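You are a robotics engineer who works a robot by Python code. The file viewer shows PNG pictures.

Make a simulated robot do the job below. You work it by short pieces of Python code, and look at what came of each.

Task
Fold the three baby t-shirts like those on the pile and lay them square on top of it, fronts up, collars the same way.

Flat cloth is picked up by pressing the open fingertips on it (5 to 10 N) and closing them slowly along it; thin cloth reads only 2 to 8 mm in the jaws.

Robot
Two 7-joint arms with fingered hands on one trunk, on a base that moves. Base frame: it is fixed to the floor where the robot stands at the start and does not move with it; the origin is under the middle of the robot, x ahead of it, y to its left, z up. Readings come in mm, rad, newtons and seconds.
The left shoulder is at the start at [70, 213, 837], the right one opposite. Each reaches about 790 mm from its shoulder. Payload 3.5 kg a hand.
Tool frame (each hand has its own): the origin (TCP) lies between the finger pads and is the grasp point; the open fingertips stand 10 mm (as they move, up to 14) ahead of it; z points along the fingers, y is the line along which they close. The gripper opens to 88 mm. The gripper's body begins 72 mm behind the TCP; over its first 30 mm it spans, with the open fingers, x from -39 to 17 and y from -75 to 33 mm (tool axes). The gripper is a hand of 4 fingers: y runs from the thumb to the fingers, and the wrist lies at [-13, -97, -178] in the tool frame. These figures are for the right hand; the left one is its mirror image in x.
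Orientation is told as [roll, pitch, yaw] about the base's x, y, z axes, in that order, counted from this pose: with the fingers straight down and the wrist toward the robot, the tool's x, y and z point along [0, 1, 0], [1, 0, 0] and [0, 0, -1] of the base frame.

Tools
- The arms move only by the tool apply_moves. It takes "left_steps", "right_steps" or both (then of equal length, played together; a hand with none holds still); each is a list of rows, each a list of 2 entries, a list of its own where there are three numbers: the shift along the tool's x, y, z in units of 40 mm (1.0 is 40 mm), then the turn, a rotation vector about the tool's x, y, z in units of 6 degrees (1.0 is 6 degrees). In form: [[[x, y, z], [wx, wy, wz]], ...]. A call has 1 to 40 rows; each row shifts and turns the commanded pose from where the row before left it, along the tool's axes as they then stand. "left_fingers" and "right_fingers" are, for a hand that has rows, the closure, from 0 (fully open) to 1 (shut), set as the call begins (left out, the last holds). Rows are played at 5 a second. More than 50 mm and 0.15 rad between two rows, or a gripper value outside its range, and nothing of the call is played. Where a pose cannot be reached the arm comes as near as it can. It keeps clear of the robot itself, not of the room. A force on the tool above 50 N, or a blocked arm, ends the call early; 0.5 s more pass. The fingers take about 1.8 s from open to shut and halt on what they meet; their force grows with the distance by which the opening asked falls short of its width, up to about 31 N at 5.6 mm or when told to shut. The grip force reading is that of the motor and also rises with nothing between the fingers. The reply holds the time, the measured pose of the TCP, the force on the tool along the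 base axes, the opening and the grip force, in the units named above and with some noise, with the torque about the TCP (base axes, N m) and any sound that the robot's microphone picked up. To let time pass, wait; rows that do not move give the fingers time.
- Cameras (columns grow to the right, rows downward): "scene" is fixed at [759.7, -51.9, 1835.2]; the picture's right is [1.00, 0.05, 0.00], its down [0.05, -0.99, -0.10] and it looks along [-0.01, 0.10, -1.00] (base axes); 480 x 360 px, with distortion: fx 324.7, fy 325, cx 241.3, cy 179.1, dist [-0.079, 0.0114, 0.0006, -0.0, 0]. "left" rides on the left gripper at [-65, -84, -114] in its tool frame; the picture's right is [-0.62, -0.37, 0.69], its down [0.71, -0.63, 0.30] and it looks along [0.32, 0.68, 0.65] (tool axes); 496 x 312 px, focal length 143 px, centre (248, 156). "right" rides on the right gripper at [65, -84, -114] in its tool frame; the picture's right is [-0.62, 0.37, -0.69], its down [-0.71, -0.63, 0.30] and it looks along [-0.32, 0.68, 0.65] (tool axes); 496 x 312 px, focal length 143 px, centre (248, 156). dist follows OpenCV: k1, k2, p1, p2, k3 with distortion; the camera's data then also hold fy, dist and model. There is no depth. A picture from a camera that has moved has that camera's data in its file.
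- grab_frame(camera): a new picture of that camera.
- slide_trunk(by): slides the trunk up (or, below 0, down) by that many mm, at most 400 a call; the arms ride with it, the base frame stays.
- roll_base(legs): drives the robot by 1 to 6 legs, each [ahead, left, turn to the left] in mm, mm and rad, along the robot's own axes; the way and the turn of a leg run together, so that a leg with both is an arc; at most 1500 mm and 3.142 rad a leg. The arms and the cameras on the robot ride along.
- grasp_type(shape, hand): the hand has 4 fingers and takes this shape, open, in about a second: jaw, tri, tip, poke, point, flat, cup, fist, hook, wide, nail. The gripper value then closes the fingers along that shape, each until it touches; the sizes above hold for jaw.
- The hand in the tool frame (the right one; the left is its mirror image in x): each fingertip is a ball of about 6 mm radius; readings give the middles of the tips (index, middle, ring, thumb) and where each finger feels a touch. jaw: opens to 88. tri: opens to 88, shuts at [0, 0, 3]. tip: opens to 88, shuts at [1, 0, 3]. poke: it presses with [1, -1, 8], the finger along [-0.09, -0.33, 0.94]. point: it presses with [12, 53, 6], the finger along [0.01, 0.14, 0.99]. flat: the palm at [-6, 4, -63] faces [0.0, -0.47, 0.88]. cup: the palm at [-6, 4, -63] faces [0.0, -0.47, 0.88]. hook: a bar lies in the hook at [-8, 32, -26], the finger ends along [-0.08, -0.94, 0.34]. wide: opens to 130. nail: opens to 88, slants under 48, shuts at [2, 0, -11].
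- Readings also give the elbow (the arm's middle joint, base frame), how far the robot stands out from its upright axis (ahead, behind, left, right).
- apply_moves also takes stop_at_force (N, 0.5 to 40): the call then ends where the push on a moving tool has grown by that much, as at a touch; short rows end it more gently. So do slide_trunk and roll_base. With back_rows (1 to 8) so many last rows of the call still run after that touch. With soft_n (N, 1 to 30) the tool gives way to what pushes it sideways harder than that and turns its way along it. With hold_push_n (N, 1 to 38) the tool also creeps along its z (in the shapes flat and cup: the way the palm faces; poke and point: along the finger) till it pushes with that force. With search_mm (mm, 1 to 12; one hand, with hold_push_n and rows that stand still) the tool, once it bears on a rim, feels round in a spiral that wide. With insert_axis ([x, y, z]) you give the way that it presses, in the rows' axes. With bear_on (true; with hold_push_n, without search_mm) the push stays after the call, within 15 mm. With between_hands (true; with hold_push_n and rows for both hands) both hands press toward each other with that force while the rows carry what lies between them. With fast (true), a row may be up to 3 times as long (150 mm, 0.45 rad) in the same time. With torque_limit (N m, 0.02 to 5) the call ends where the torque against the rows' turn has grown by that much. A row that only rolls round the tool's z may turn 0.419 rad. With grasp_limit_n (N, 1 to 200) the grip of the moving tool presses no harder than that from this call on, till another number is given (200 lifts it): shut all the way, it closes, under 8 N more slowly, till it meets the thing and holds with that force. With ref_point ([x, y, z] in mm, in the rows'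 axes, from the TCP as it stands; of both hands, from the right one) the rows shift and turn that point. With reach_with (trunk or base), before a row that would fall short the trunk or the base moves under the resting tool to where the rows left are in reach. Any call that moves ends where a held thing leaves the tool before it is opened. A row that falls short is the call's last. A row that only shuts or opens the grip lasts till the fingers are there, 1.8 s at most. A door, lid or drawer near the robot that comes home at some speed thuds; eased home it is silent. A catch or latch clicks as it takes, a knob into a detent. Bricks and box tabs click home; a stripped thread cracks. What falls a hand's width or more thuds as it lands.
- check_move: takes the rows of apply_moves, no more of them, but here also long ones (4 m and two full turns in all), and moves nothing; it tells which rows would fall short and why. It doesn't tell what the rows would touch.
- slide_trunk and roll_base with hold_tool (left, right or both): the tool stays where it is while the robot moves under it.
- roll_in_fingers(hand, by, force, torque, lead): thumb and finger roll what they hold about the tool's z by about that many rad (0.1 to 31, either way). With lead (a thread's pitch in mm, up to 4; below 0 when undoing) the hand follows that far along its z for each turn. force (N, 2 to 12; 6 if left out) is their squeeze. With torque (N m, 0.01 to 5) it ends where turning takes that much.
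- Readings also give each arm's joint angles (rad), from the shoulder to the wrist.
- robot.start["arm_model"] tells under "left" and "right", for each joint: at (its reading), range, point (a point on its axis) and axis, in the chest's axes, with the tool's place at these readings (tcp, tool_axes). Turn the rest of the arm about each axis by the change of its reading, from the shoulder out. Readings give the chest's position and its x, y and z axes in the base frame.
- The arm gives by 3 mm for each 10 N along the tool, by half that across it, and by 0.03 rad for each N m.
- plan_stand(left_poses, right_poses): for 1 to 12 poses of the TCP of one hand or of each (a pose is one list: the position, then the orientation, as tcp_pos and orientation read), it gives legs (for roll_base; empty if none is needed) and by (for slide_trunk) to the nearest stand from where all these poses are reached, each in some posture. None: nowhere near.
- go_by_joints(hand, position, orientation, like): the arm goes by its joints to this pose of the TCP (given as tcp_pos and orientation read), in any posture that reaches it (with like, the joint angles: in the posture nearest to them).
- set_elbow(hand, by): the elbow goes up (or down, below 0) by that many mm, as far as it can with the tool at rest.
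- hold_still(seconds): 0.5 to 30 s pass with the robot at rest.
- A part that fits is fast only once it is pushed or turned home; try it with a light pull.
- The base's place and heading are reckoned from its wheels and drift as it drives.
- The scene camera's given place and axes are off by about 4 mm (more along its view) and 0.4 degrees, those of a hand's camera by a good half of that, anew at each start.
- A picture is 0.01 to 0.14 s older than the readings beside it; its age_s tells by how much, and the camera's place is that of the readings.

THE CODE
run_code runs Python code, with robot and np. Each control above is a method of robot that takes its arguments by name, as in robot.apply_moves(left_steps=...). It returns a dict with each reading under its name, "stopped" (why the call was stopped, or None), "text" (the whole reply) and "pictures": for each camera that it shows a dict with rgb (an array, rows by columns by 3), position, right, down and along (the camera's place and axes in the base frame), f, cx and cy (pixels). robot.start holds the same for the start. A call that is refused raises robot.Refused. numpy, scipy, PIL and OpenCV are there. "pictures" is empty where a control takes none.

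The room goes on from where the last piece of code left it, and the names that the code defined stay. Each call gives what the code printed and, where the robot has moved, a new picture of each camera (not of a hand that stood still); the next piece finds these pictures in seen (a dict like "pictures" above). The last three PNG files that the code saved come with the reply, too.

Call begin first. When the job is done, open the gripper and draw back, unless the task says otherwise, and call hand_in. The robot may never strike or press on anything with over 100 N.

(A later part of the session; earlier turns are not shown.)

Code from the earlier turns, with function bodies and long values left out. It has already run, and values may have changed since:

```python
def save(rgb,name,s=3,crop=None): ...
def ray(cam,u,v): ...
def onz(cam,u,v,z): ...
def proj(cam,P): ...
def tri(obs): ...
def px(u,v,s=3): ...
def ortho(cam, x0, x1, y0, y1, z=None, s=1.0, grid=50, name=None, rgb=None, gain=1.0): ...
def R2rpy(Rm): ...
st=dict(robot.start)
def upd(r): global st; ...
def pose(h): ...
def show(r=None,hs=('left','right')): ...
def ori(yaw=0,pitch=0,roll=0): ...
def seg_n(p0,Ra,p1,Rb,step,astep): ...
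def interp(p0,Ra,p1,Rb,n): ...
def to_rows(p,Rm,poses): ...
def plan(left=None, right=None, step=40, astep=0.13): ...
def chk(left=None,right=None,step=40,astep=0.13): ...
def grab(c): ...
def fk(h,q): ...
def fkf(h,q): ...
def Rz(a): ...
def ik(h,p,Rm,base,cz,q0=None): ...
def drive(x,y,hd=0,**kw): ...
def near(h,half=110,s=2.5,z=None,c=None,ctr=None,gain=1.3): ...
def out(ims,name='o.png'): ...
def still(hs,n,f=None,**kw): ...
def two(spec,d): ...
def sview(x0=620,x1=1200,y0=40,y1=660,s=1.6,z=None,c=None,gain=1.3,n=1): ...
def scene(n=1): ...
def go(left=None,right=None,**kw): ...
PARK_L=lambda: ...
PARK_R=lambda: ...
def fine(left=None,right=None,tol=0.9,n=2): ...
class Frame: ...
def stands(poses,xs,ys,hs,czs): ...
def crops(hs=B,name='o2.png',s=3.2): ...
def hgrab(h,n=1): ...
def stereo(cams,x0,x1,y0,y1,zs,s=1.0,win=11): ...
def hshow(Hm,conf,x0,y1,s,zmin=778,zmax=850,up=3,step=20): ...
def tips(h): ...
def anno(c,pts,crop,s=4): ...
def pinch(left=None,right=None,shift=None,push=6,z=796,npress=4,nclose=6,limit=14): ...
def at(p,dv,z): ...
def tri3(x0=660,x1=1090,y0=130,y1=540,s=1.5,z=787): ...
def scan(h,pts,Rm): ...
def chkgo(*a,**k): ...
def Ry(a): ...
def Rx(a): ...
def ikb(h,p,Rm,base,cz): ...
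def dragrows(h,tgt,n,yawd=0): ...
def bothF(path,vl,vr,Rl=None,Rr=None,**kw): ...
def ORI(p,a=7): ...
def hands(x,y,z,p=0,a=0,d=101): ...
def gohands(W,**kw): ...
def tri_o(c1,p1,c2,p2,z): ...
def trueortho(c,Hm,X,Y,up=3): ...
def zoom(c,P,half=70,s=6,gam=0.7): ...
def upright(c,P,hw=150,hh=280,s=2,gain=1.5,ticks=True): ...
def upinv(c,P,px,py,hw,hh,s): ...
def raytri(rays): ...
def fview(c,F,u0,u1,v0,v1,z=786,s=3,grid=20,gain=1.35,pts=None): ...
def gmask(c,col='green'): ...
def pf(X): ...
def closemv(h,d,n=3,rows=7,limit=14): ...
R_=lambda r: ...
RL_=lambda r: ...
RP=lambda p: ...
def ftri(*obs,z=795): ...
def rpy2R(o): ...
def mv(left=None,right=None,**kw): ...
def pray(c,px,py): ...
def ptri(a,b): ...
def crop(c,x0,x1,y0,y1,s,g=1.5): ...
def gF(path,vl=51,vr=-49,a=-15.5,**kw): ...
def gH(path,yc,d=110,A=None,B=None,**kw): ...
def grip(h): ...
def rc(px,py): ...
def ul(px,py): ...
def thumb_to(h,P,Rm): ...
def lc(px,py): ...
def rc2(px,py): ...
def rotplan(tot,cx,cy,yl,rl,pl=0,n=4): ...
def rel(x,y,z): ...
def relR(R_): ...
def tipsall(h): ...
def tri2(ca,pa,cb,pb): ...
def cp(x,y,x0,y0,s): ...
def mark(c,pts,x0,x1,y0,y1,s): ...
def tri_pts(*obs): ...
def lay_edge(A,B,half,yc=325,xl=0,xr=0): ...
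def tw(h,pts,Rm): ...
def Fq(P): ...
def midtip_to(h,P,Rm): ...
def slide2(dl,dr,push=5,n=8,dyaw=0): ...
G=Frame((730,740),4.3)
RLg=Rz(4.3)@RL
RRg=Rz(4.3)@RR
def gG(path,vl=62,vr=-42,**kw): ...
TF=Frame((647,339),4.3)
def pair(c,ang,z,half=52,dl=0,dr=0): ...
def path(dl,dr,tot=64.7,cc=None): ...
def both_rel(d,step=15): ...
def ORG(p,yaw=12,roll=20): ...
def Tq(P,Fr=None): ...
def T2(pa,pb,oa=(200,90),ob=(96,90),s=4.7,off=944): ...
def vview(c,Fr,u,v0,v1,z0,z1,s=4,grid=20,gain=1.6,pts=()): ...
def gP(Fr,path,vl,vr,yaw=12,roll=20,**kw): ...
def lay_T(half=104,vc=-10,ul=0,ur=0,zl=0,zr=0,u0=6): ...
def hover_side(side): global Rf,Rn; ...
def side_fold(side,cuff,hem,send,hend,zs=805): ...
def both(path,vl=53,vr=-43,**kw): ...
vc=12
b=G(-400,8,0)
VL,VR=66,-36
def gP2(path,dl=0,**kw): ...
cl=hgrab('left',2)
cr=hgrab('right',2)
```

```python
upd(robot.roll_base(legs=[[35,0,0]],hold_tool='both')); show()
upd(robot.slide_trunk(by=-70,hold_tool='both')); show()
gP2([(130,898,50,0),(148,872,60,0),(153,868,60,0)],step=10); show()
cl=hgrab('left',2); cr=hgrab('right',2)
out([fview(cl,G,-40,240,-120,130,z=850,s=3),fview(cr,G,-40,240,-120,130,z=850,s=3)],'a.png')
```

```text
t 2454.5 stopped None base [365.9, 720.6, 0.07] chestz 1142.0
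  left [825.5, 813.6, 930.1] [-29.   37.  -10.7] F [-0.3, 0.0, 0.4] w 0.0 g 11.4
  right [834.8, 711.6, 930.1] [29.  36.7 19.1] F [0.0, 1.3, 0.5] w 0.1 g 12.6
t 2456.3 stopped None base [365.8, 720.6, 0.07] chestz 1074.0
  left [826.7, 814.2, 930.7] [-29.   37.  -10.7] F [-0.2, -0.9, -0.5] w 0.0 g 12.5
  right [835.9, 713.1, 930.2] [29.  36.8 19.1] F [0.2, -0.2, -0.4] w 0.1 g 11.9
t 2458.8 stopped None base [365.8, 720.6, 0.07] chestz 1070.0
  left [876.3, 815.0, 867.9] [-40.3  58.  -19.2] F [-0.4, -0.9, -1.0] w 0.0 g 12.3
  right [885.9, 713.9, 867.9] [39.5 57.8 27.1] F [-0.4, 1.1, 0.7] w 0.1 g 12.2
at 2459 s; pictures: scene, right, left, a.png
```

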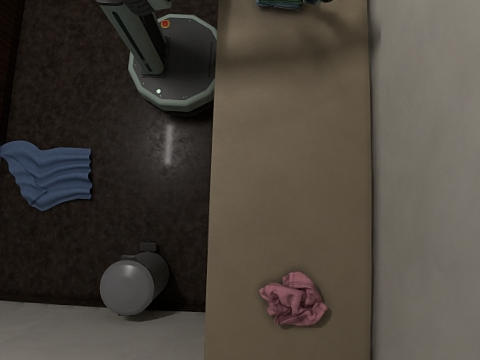

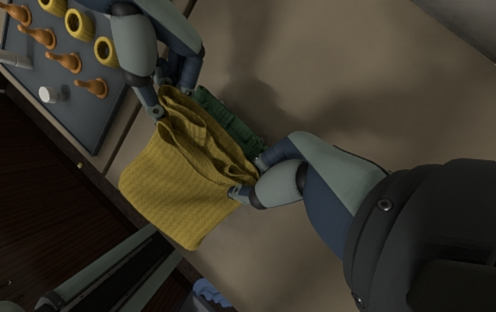

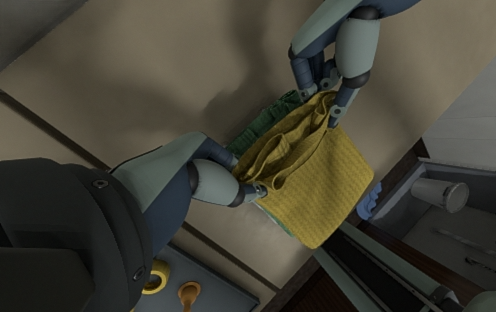

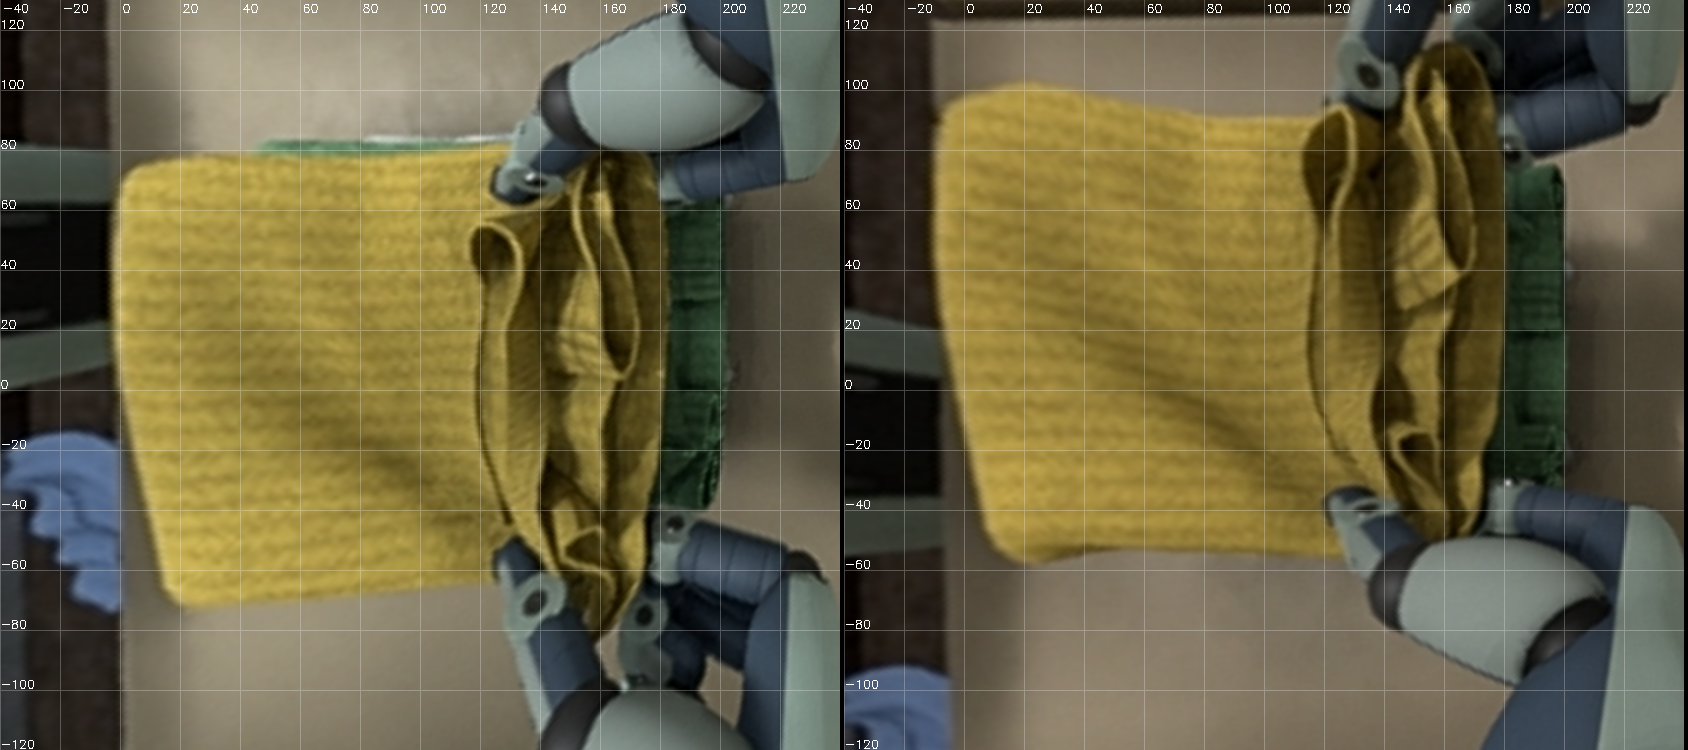

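```python
gP2([(152,866,60,3)],step=4)
still(('left','right'),5,f=0.72); show()
go(left=[(G(180,VL+13,866),ORG(58)[0]),(G(198,VL+36,869),ORG(48)[0]),(G(202,VL+51,920),ORG(35)[0])],right=[(G(177,VR-13,866),ORG(58)[1]),(G(196,VR-36,869),ORG(48)[1]),(G(200,VR-51,920),ORG(35)[1])],step=10,quiet=True); show()
go(left=[(G(170,VL+41,950),RLg)],right=[(G(170,VR-41,950),RRg)],step=20,quiet=True); show()
cl=hgrab('left',3); cr=hgrab('right',3)
out([fview(cl,G,-40,240,-120,130,z=855,s=3),fview(cr,G,-40,240,-120,130,z=855,s=3)],'a.png')
```

```text
t 2461.4 stopped None base [365.8, 720.6, 0.07] chestz 1070.0
  left [882.2, 821.0, 865.1] [-38.9  57.9 -18. ] F [-0.4, 0.3, 0.1] w 24.5 g 0.0
  right [881.6, 715.3, 865.1] [39.5 57.9 27.2] F [-0.3, 0.8, 0.6] w 27.7 g 0.1
t 2465.2 stopped None base [365.8, 720.6, 0.07] chestz 1072.0
  left [921.0, 871.2, 922.5] [-28.6  34.2 -10.3] F [-0.2, -0.1, -0.2] w 24.5 g 0.1
  right [933.9, 668.1, 918.6] [28.5 34.4 18.9] F [0.1, -0.2, -0.3] w 24.0 g 0.0
t 2467.4 stopped None base [365.8, 720.6, 0.07] chestz 1071.4
  left [890.1, 857.5, 948.3] [-20.3   0.1  -7.7] F [0.2, 0.1, -0.2] w 24.4 g 0.1
  right [906.8, 677.1, 951.6] [20.  -0.1 16.2] F [-0.1, -0.6, 0.6] w 24.0 g 0.0
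at 2467 s; pictures: scene, right, left, a.png
```

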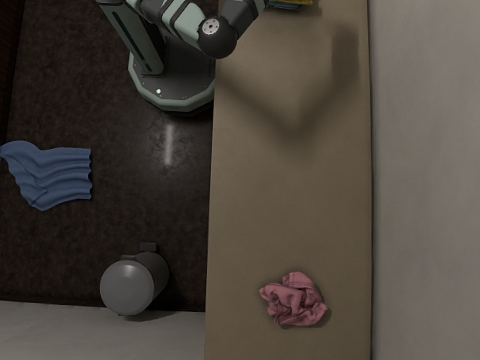

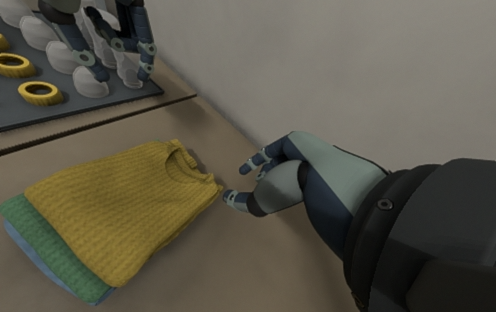

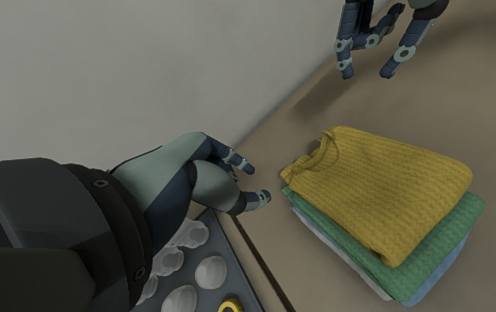

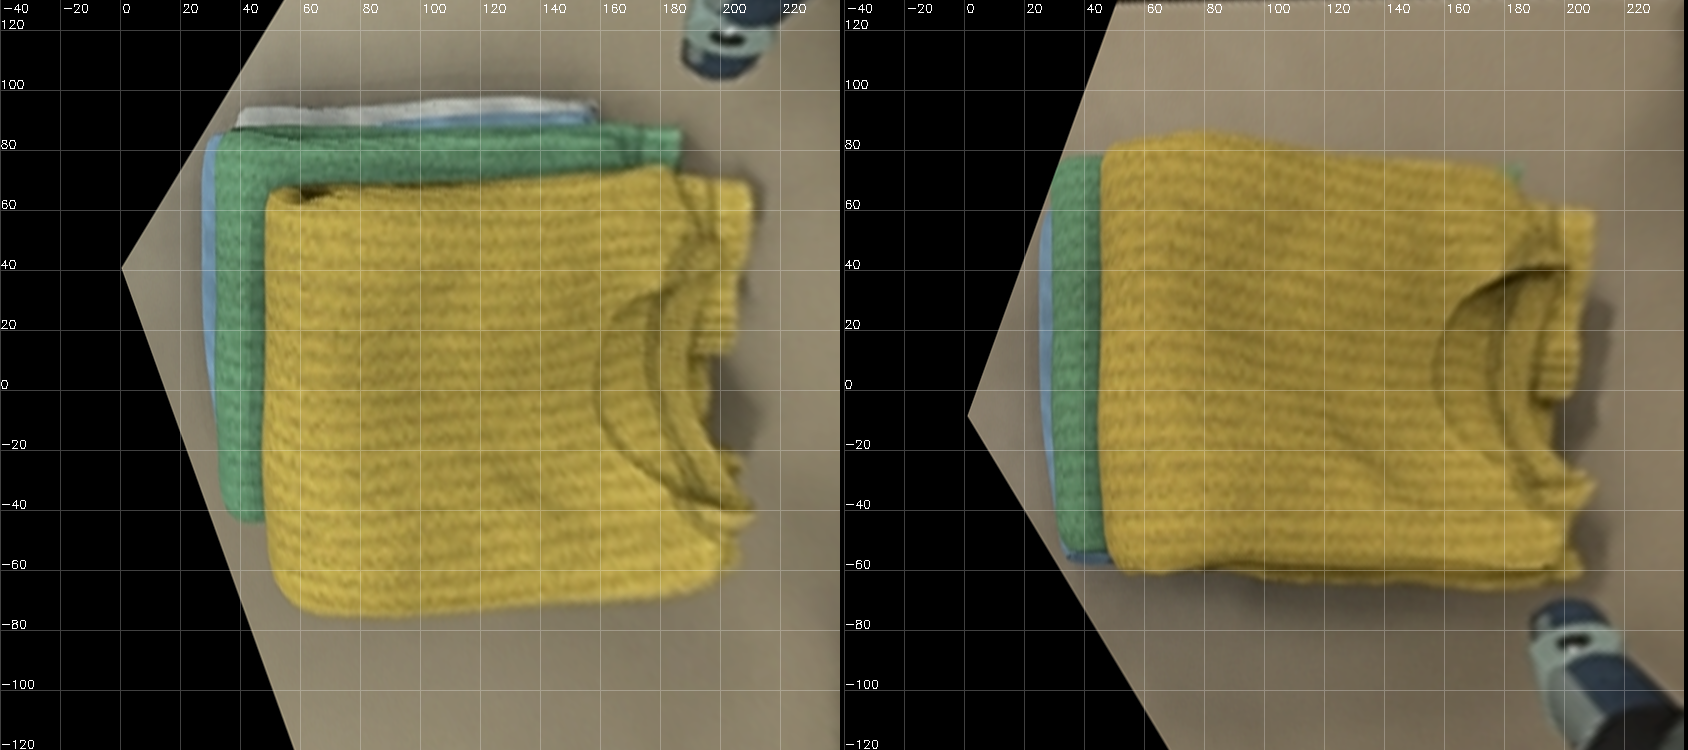

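```python
go(left=[(G(120,VL+10,960),RLg)],right=[(G(120,VR-25,960),RRg)],step=25,quiet=True,lf=0.6,rf=0.6)
b=G(-450,12,0); drive(b[0],b[1],4.3)
upd(robot.slide_trunk(by=40))
gP(G,[(-10,900,-40)],60,-48,step=20); show()
cl=hgrab('left',3); cr=hgrab('right',3)
out([fview(cl,G,-40,240,-120,130,z=860,s=3),fview(cr,G,-40,240,-120,130,z=860,s=3)],'a.png')
out([vview(cl,G,47,-90,120,780,900,s=4,gain=1.5),vview(cr,G,47,-90,120,780,900,s=4,gain=1.5)],'b.png')
```

```text
base [271.1, 716.0, 0.068] None
NOT MOVED: left hand would fall short: row 5, 6 (row 5: the arm can't take that pose from this posture; short by 6.0 mm and 0.035 rad; another posture of the arm reaches the last pose; with reach_with the robot looks for a place from which the rows are in reach)
left fingertips at the last pose, as now bent (base frame): [[736.0, 794.0, 911.0], [694.0, 817.0, 926.0], [691.0, 833.0, 929.0], [699.0, 802.0, 883.0]]
right fingertips at the last pose, as now bent (base frame): [[744.0, 700.0, 913.0], [705.0, 671.0, 929.0], [705.0, 655.0, 931.0], [708.0, 687.0, 885.0]]
Traceback (most recent call last):
  File "code452", line 4, in <module>
    gP(G,[(-10,900,-40)],60,-48,step=20); show()
    ~~^^^^^^^^^^^^^^^^^^^^^^^^^^^^^^^^^^
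  File "code397", line 3, in gP
    return go(left=[(Fr(u,vl,z),ORG(p,yaw,roll)[0]) for u,z,p in path],right=[(Fr(u,vr,z),ORG(p,yaw,roll)[1]) for u,z,p in path],**kw)
  File "code23", line 3, in go
    def go(left=None,right=None,**kw): return _go(left,right,**kw)
                                              ~~~^^^^^^^^^^^^^^^^^
  File "code18", line 12, in go
    if not c.startswith('every'): print('NOT MOVED:',c); raise RuntimeError('unreachable')
                                                         ^^^^^^^^^^^^^^^^^^^^^^^^^^^^^^^^^
RuntimeError: unreachable
at 2471 s; pictures: scene, right, left
```

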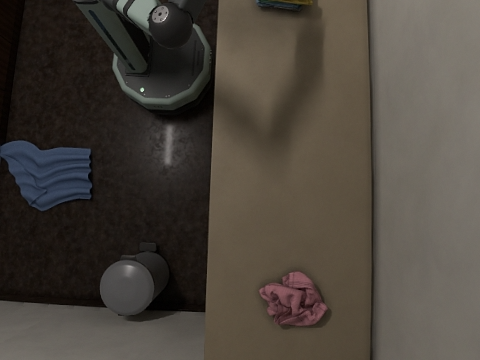

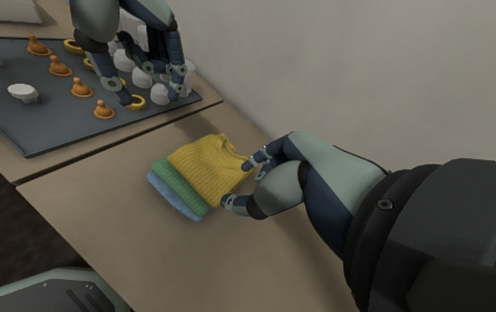

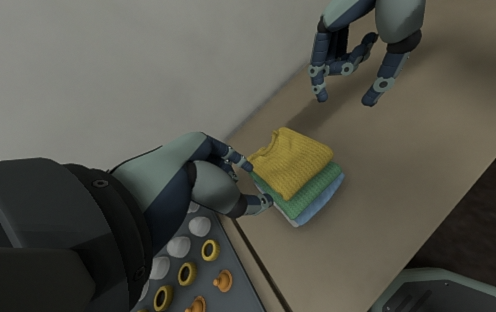

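```python
show(); print(st['left_joints'] if 'left_joints' in st else [k for k in st])
upd(robot.roll_base(legs=[[-30,0,0]]))
upd(robot.slide_trunk(by=50))
gP(G,[(0,900,-35)],60,-48,step=20); show()
cl=hgrab('left',3); cr=hgrab('right',3)
out([fview(cl,G,-40,240,-120,130,z=860,s=3),fview(cr,G,-40,240,-120,130,z=860,s=3)],'a.png')
out([vview(cl,G,47,-90,120,780,900,s=4,gain=1.5),vview(cr,G,47,-90,120,780,900,s=4,gain=1.5)],'b.png')
```

```text
t 2471.4 stopped None base [271.2, 716.1, 0.068] chestz 1111.8
  left [756.7, 824.7, 999.4] [-19.7  -0.2  -7.7] F [-0.3, -0.2, -0.7] w 33.6 g 0.1
  right [765.8, 682.9, 998.5] [20.   0.1 16.2] F [0.5, -0.1, 0.0] w 34.7 g 0.2
['stopped', 'text', 'time_s', 'left_tcp_pos', 'left_orientation', 'left_contact_force', 'left_ft_torque', 'left_width', 'left_grip_force', 'left_shape', 'left_fingertips', 'left_joint angles', 'left_elbow', 'right_tcp_pos', 'right_orientation', 'right_contact_force', 'right_ft_torque', 'right_width', 'right_grip_force', 'right_shape', 'right_fingertips', 'right_joint angles', 'right_elbow', 'trunk travel left (down, up)', 'robot x, y, heading', 'stands out', 'chest position', 'chest axes', 'pictures', 'arm_model', 'right hand out of reach, approached as far as the arm can', "right joints allow a turn about the tool's z of", "left joints allow a turn about the tool's z of", 'stopped in row 11 (right hand)', 'left_mean force', 'right_mean force', 'stops so far', 'stopped in row 7 (left hand)', 'left_touch', 'stopped in row 5 (left hand)', 'right_touch', 'stopped in row 3 (right hand)', 'left hand out of reach, approached as far as the arm can', 'stopped in row 3 (left hand)']
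t 2476.8 stopped None base [244.9, 716.8, 0.067] chestz 1161.3
  left [725.9, 800.1, 899.7] [-11.7 -34.2 -10.2] F [0.4, 0.2, 0.6] w 33.6 g 0.0
  right [733.8, 694.3, 901.3] [ 11.7 -34.2  18.9] F [-0.8, -0.4, -0.4] w 34.7 g 0.1
at 2477 s; pictures: scene, right, left, a.png, b.png
```

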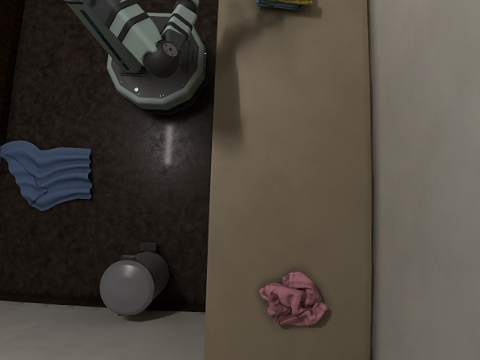

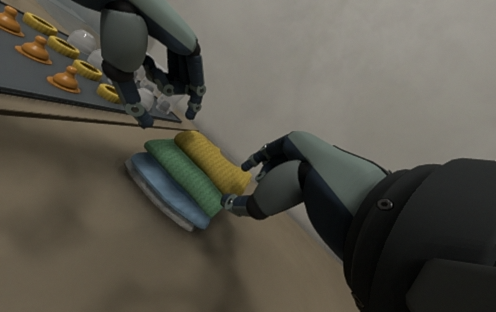

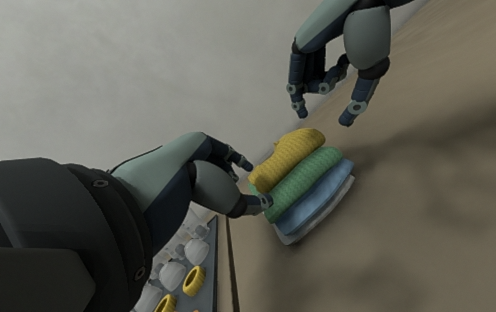

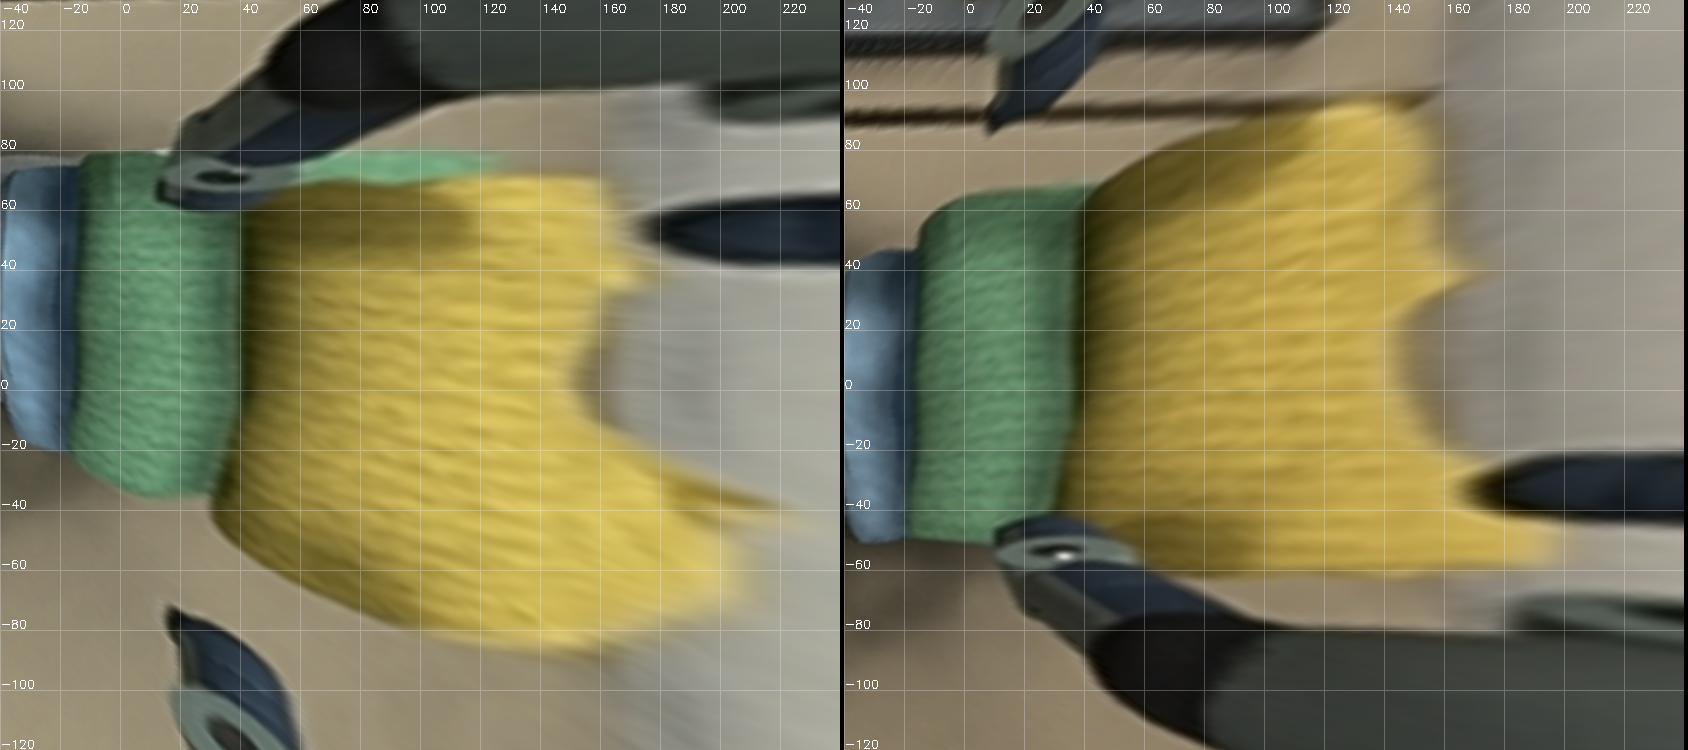

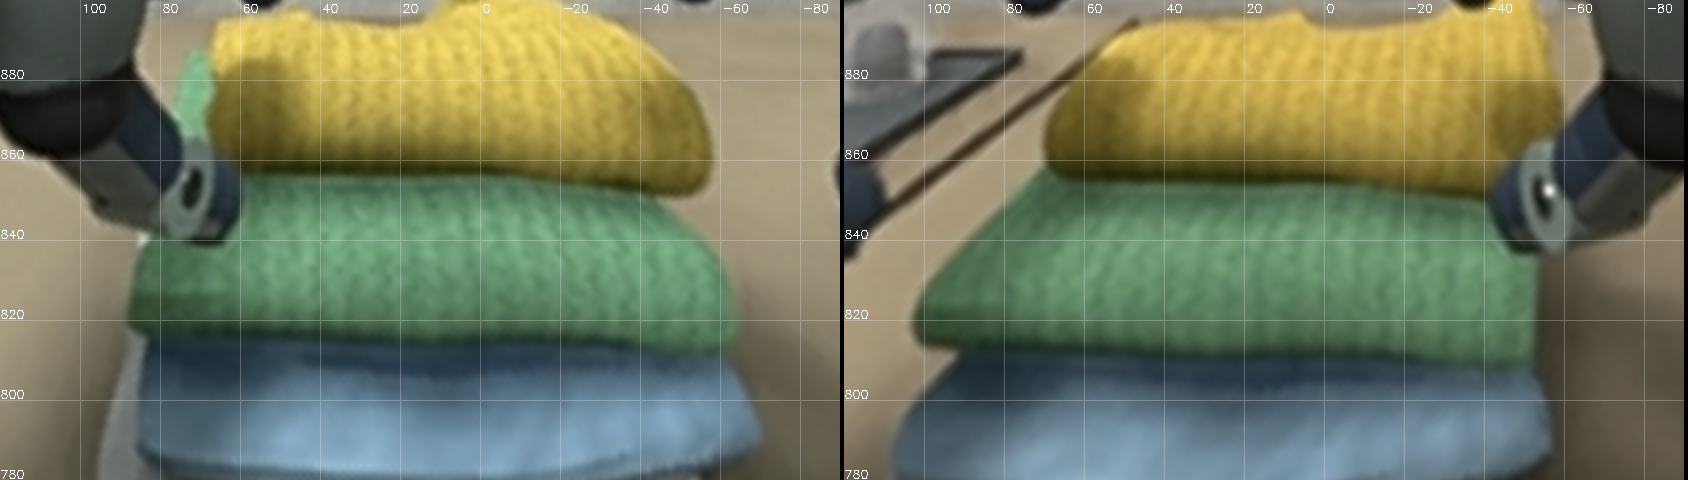

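```python
still(('left','right'),3,f=0.52)
Rl,Rr=ORG(-55)
go(left=tw('left',[G(25,56,872),G(38,56,862)],Rl),right=tw('right',[G(25,-50,870),G(38,-50,859)],Rr),step=12,quiet=True); show()
go(left=tw('left',[G(56,56,859)],Rl),right=tw('right',[G(56,-50,855)],Rr),step=5,quiet=True); show()
print([[Tq(p,G).round() for p in tips(h)] for h in ('left','right')],Tq(pose('left')[0],G),Tq(pose('right')[0],G))
cl=hgrab('left',3); cr=hgrab('right',3)
out([vview(cl,G,52,-90,120,800,920,s=4,gain=1.8),vview(cr,G,52,-90,120,800,920,s=4,gain=1.8)],'b.png')
```

```text
t 2479.7 stopped None base [244.9, 716.8, 0.067] chestz 1161.2
  left [777.3, 793.6, 884.9] [ -3.1 -53.3 -16.5] F [-0.8, -0.1, -0.3] w 40.5 g 0.0
  right [785.4, 698.9, 882.7] [  3.5 -53.5  24.5] F [0.3, -0.1, -1.2] w 40.9 g 0.0
t 2480.9 stopped None base [244.9, 716.8, 0.067] chestz 1161.2
  left [796.3, 795.8, 880.5] [ -3.4 -53.2 -15.9] F [-0.6, 0.0, 0.4] w 40.5 g 0.1
  right [806.1, 700.8, 877.7] [  3.6 -53.4  24.5] F [-0.2, -0.4, -1.2] w 40.9 g 0.0
[[array([ 89.,  44., 900.]), array([ 57.,  56., 858.])], [array([ 90., -39., 898.]), array([ 58., -50., 854.])]] [ 70.3  50.7 880.5] [ 72.9 -44.8 877.7]
at 2481 s; pictures: scene, right, left, b.png
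```

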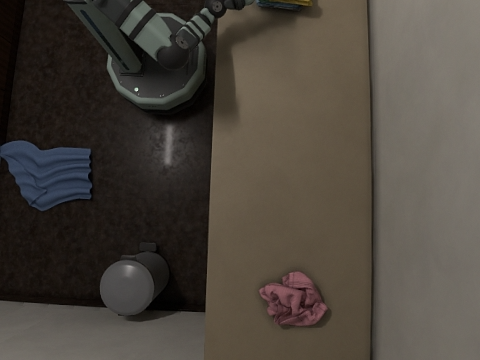

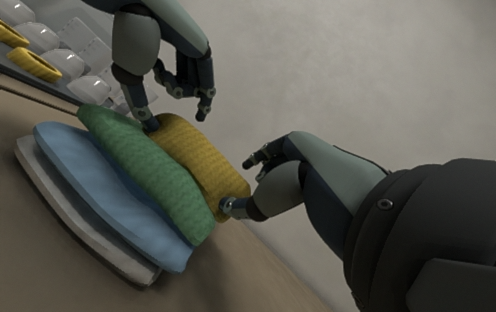

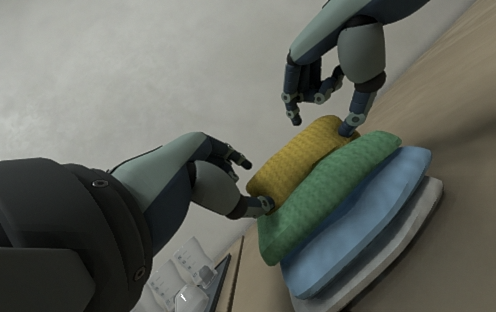

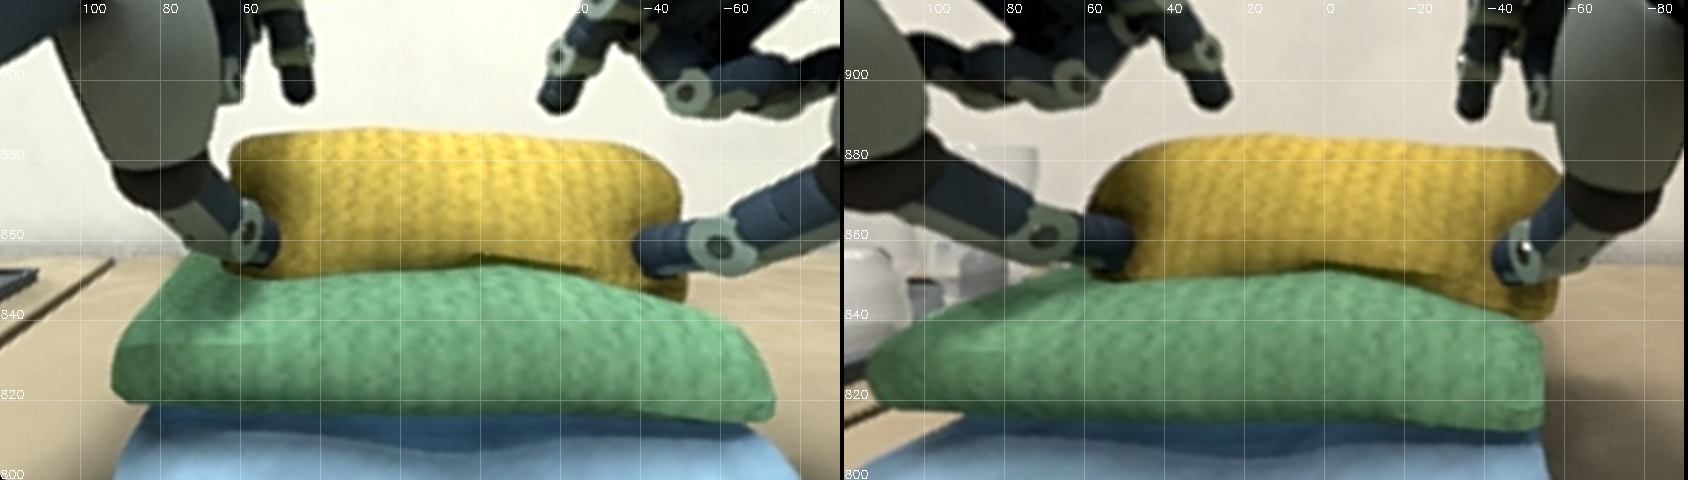

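```python
go(left=[(G(67,51,869),Rl)],right=[(G(68,-45,866),Rr)],step=3,quiet=True,lf=1.0,rf=1.0,grasp_limit_n=12)
still(('left','right'),3); show()
print([st[h+'_fingertips'][::3] for h in ('left','right')])
go(left=[(G(62,53,885),Rl)],right=[(G(63,-43,885),Rr)],step=5,quiet=True); show()
print([st[h+'_fingertips'][::3] for h in ('left','right')])
cl=hgrab('left',3); cr=hgrab('right',3)
out([vview(cl,G,52,-90,120,800,920,s=4,gain=1.8),vview(cr,G,52,-90,120,800,920,s=4,gain=1.8)],'b.png')
```

```text
t 2483.6 stopped None base [244.9, 716.8, 0.067] chestz 1161.2
  left [792.8, 796.7, 869.0] [ -3.8 -53.2 -15.7] F [0.1, -1.1, -0.9] w 0.1 g 12.1
  right [798.5, 699.2, 865.5] [  3.8 -52.9  24.2] F [0.4, 0.2, 0.4] w 0.0 g 12.2
[[[-1.8, 2.6, 3.0], [-0.6, -10.8, 3.4]], [[1.7, 4.2, 4.5], [-0.3, -10.2, 3.1]]]
t 2484.8 stopped None base [244.9, 716.8, 0.067] chestz 1161.2
  left [788.1, 797.7, 885.9] [ -3.8 -53.2 -15.7] F [0.2, 0.5, -0.5] w 0.1 g 11.5
  right [797.0, 702.9, 884.1] [  2.8 -53.1  25.6] F [0.4, 0.2, 0.1] w 0.0 g 12.6
[[[-1.8, 2.6, 3.0], [-0.6, -10.8, 3.4]], [[1.7, 4.2, 4.5], [-0.3, -10.2, 3.1]]]
at 2485 s; pictures: scene, right, left, b.png
```

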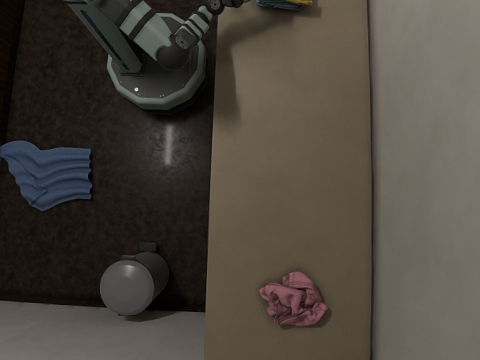

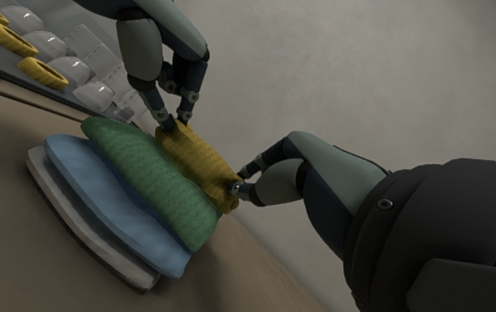

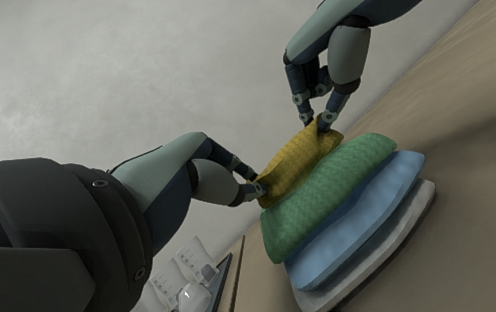

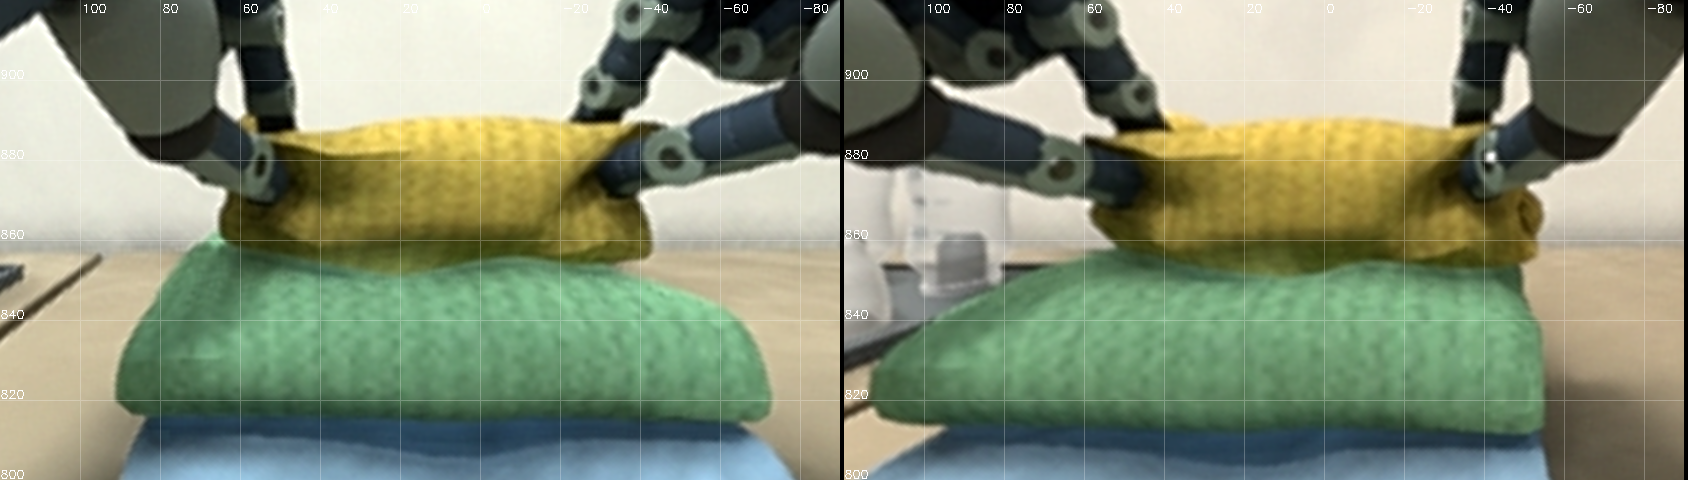

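```python
Rl,Rr=ORG(-45)
go(left=[(G(66,58,905),Rl),(G(62,67,912),Rl),(G(42,68,908),Rl),(G(30,66,892),Rl)],right=[(G(66,-38,905),Rr),(G(62,-29,912),Rr),(G(42,-28,908),Rr),(G(30,-30,892),Rr)],step=7,quiet=True); show()
print([st[h+'_fingertips'][::3] for h in ('left','right')])
cl=hgrab('left',3); cr=hgrab('right',3); cs=scene(3)
out([vview(cl,G,25,-90,120,800,920,s=4,gain=1.8),vview(cr,G,25,-90,120,800,920,s=4,gain=1.8)],'b.png')
out([fview(cs,G,-40,240,-120,130,z=850,s=3)],'a.png')
```

```text
t 2487.7 stopped None base [244.9, 716.8, 0.067] chestz 1161.1
  left [755.3, 808.0, 891.9] [ -8.  -43.8 -12.5] F [-0.2, 0.8, -0.2] w 0.1 g 11.7
  right [762.7, 712.8, 892.8] [  8.3 -44.2  20.7] F [0.4, 0.3, 0.5] w 0.0 g 12.1
[[[-1.8, 2.6, 3.0], [-0.6, -10.8, 3.4]], [[1.7, 4.2, 4.5], [-0.3, -10.2, 3.1]]]
at 2488 s; pictures: scene, right, left, b.png, a.png
```

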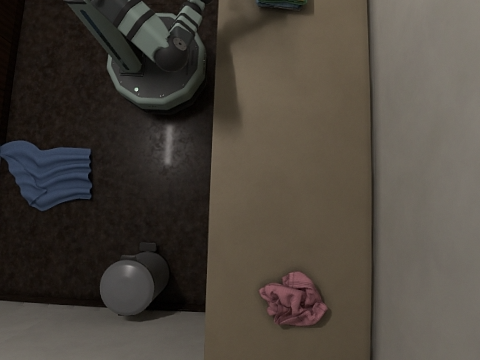

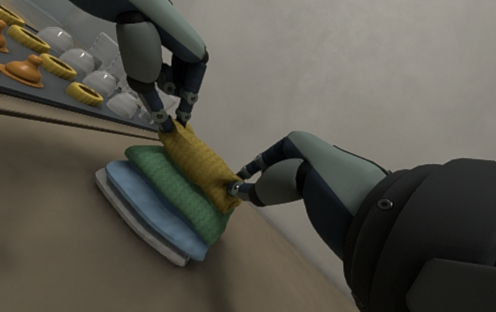

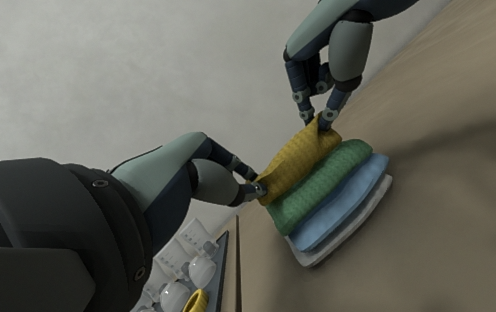

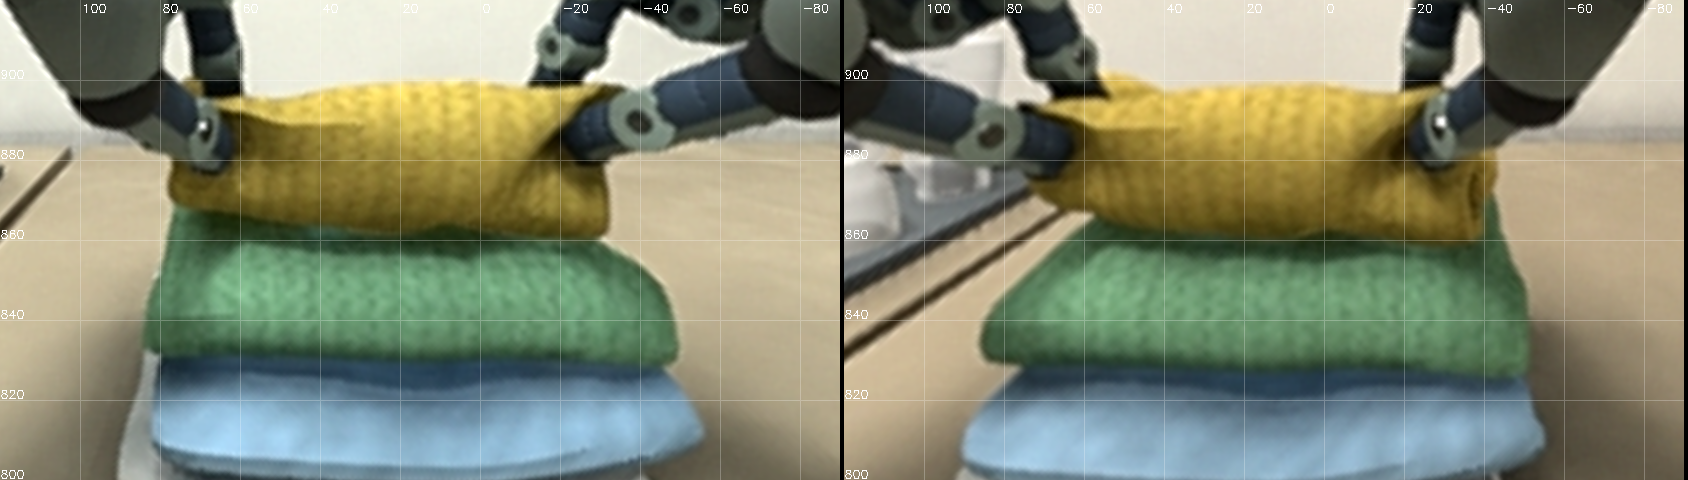

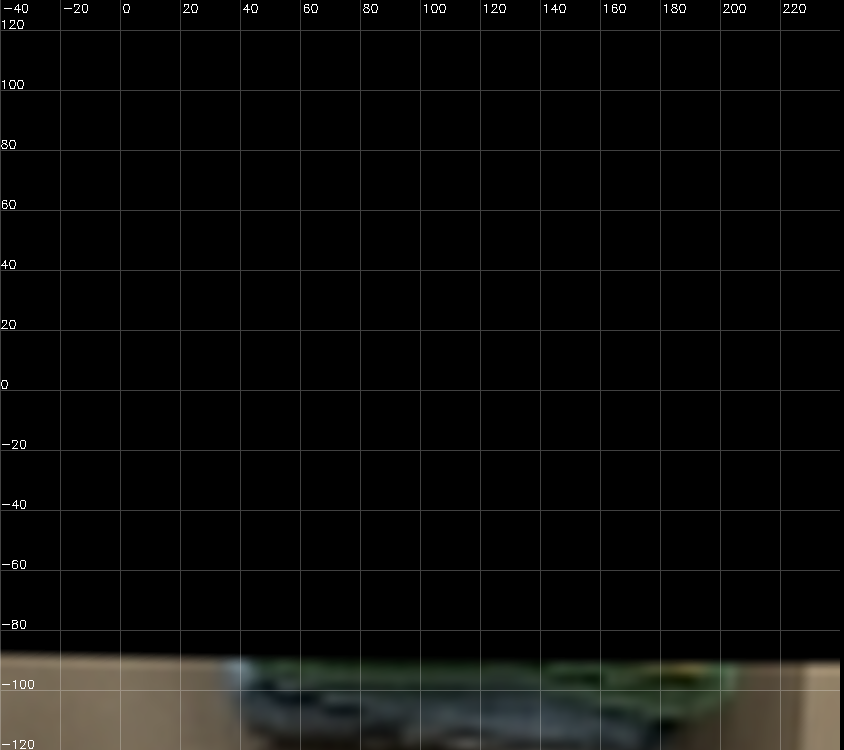

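```python
go(left=[(G(25,64,884),Rl),(G(25,64,875),Rl)],right=[(G(25,-32,884),Rr),(G(25,-32,875),Rr)],step=5,quiet=True)
still(('left','right'),4,f=0.7); show()
go(left=[(G(8,70,888),Rl),(G(5,80,920),Rl),(G(90,100,960),RLg)],right=[(G(8,-38,888),Rr),(G(5,-48,920),Rr),(G(90,-70,960),RRg)],step=14,quiet=True)
upd(robot.roll_base(legs=[[60,0,0]])); show()
cl=hgrab('left',3); cr=hgrab('right',3)
out([fview(cl,G,-40,240,-120,130,z=862,s=3),fview(cr,G,-40,240,-120,130,z=862,s=3)],'a.png')
```

```text
t 2491.0 stopped None base [244.9, 716.8, 0.067] chestz 1161.1
  left [750.9, 806.0, 874.1] [ -7.9 -43.7 -12.9] F [-0.6, -0.1, 0.2] w 18.2 g 3.6
  right [756.4, 709.5, 875.9] [  8.7 -43.7  20.7] F [0.8, 0.5, -0.3] w 25.7 g 0.0
Traceback (most recent call last):
  File "code457", line 3, in <module>
    go(left=[(G(8,70,888),Rl),(G(5,80,920),Rl),(G(90,100,960),RLg)],right=[(G(8,-38,888),Rr),(G(5,-48,920),Rr),(G(90,-70,960),RRg)],step=14,quiet=True)
    ~~^^^^^^^^^^^^^^^^^^^^^^^^^^^^^^^^^^^^^^^^^^^^^^^^^^^^^^^^^^^^^^^^^^^^^^^^^^^^^^^^^^^^^^^^^^^^^^^^^^^^^^^^^^^^^^^^^^^^^^^^^^^^^^^^^^^^^^^^^^^^^^^^^
  File "code23", line 3, in go
    def go(left=None,right=None,**kw): return _go(left,right,**kw)
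                                              ~~~^^^^^^^^^^^^^^^^^
  File "code18", line 15, in go
    if r['stopped'] and 'stop_at_force' not in kw: raise RuntimeError(r['stopped'])
                                                   ^^^^^^^^^^^^^^^^^^^^^^^^^^^^^^^^
RuntimeError: stopped in row 4 (left hand): the held thing left the tool; the commanded pose is now the measured one
at 2492 s; pictures: scene, right, left
```

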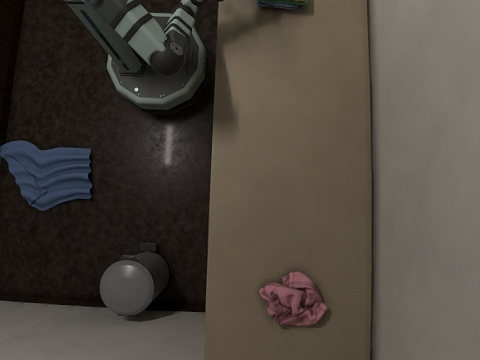

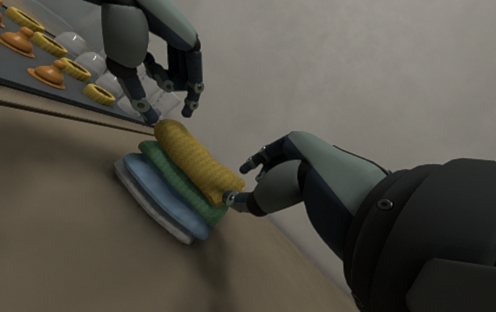

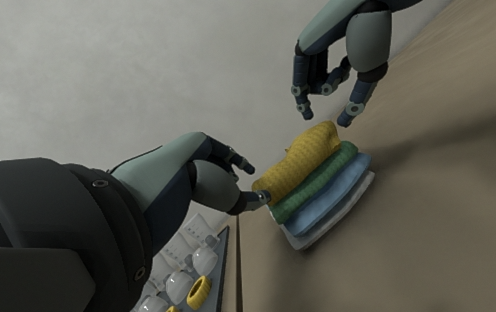

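```python
go(left=[(G(5,80,925),Rl),(G(90,100,965),RLg)],right=[(G(5,-48,925),Rr),(G(90,-70,965),RRg)],step=18,quiet=True)
upd(robot.roll_base(legs=[[70,0,0]])); show()
cl=hgrab('left',3); cr=hgrab('right',3)
out([fview(cl,G,-40,240,-120,130,z=862,s=3),fview(cr,G,-40,240,-120,130,z=862,s=3)],'a.png')
```

```text
t 2496.8 stopped None base [317.2, 717.2, 0.069] chestz 1156.8
  left [881.5, 852.2, 965.1] [-20.2   0.2  -7.6] F [0.5, 0.5, -0.5] w 23.6 g 0.0
  right [894.4, 683.1, 964.3] [20.   0.  16.2] F [-0.1, 0.2, 0.2] w 25.7 g 0.0
at 2497 s; pictures: scene, right, left, a.png
```

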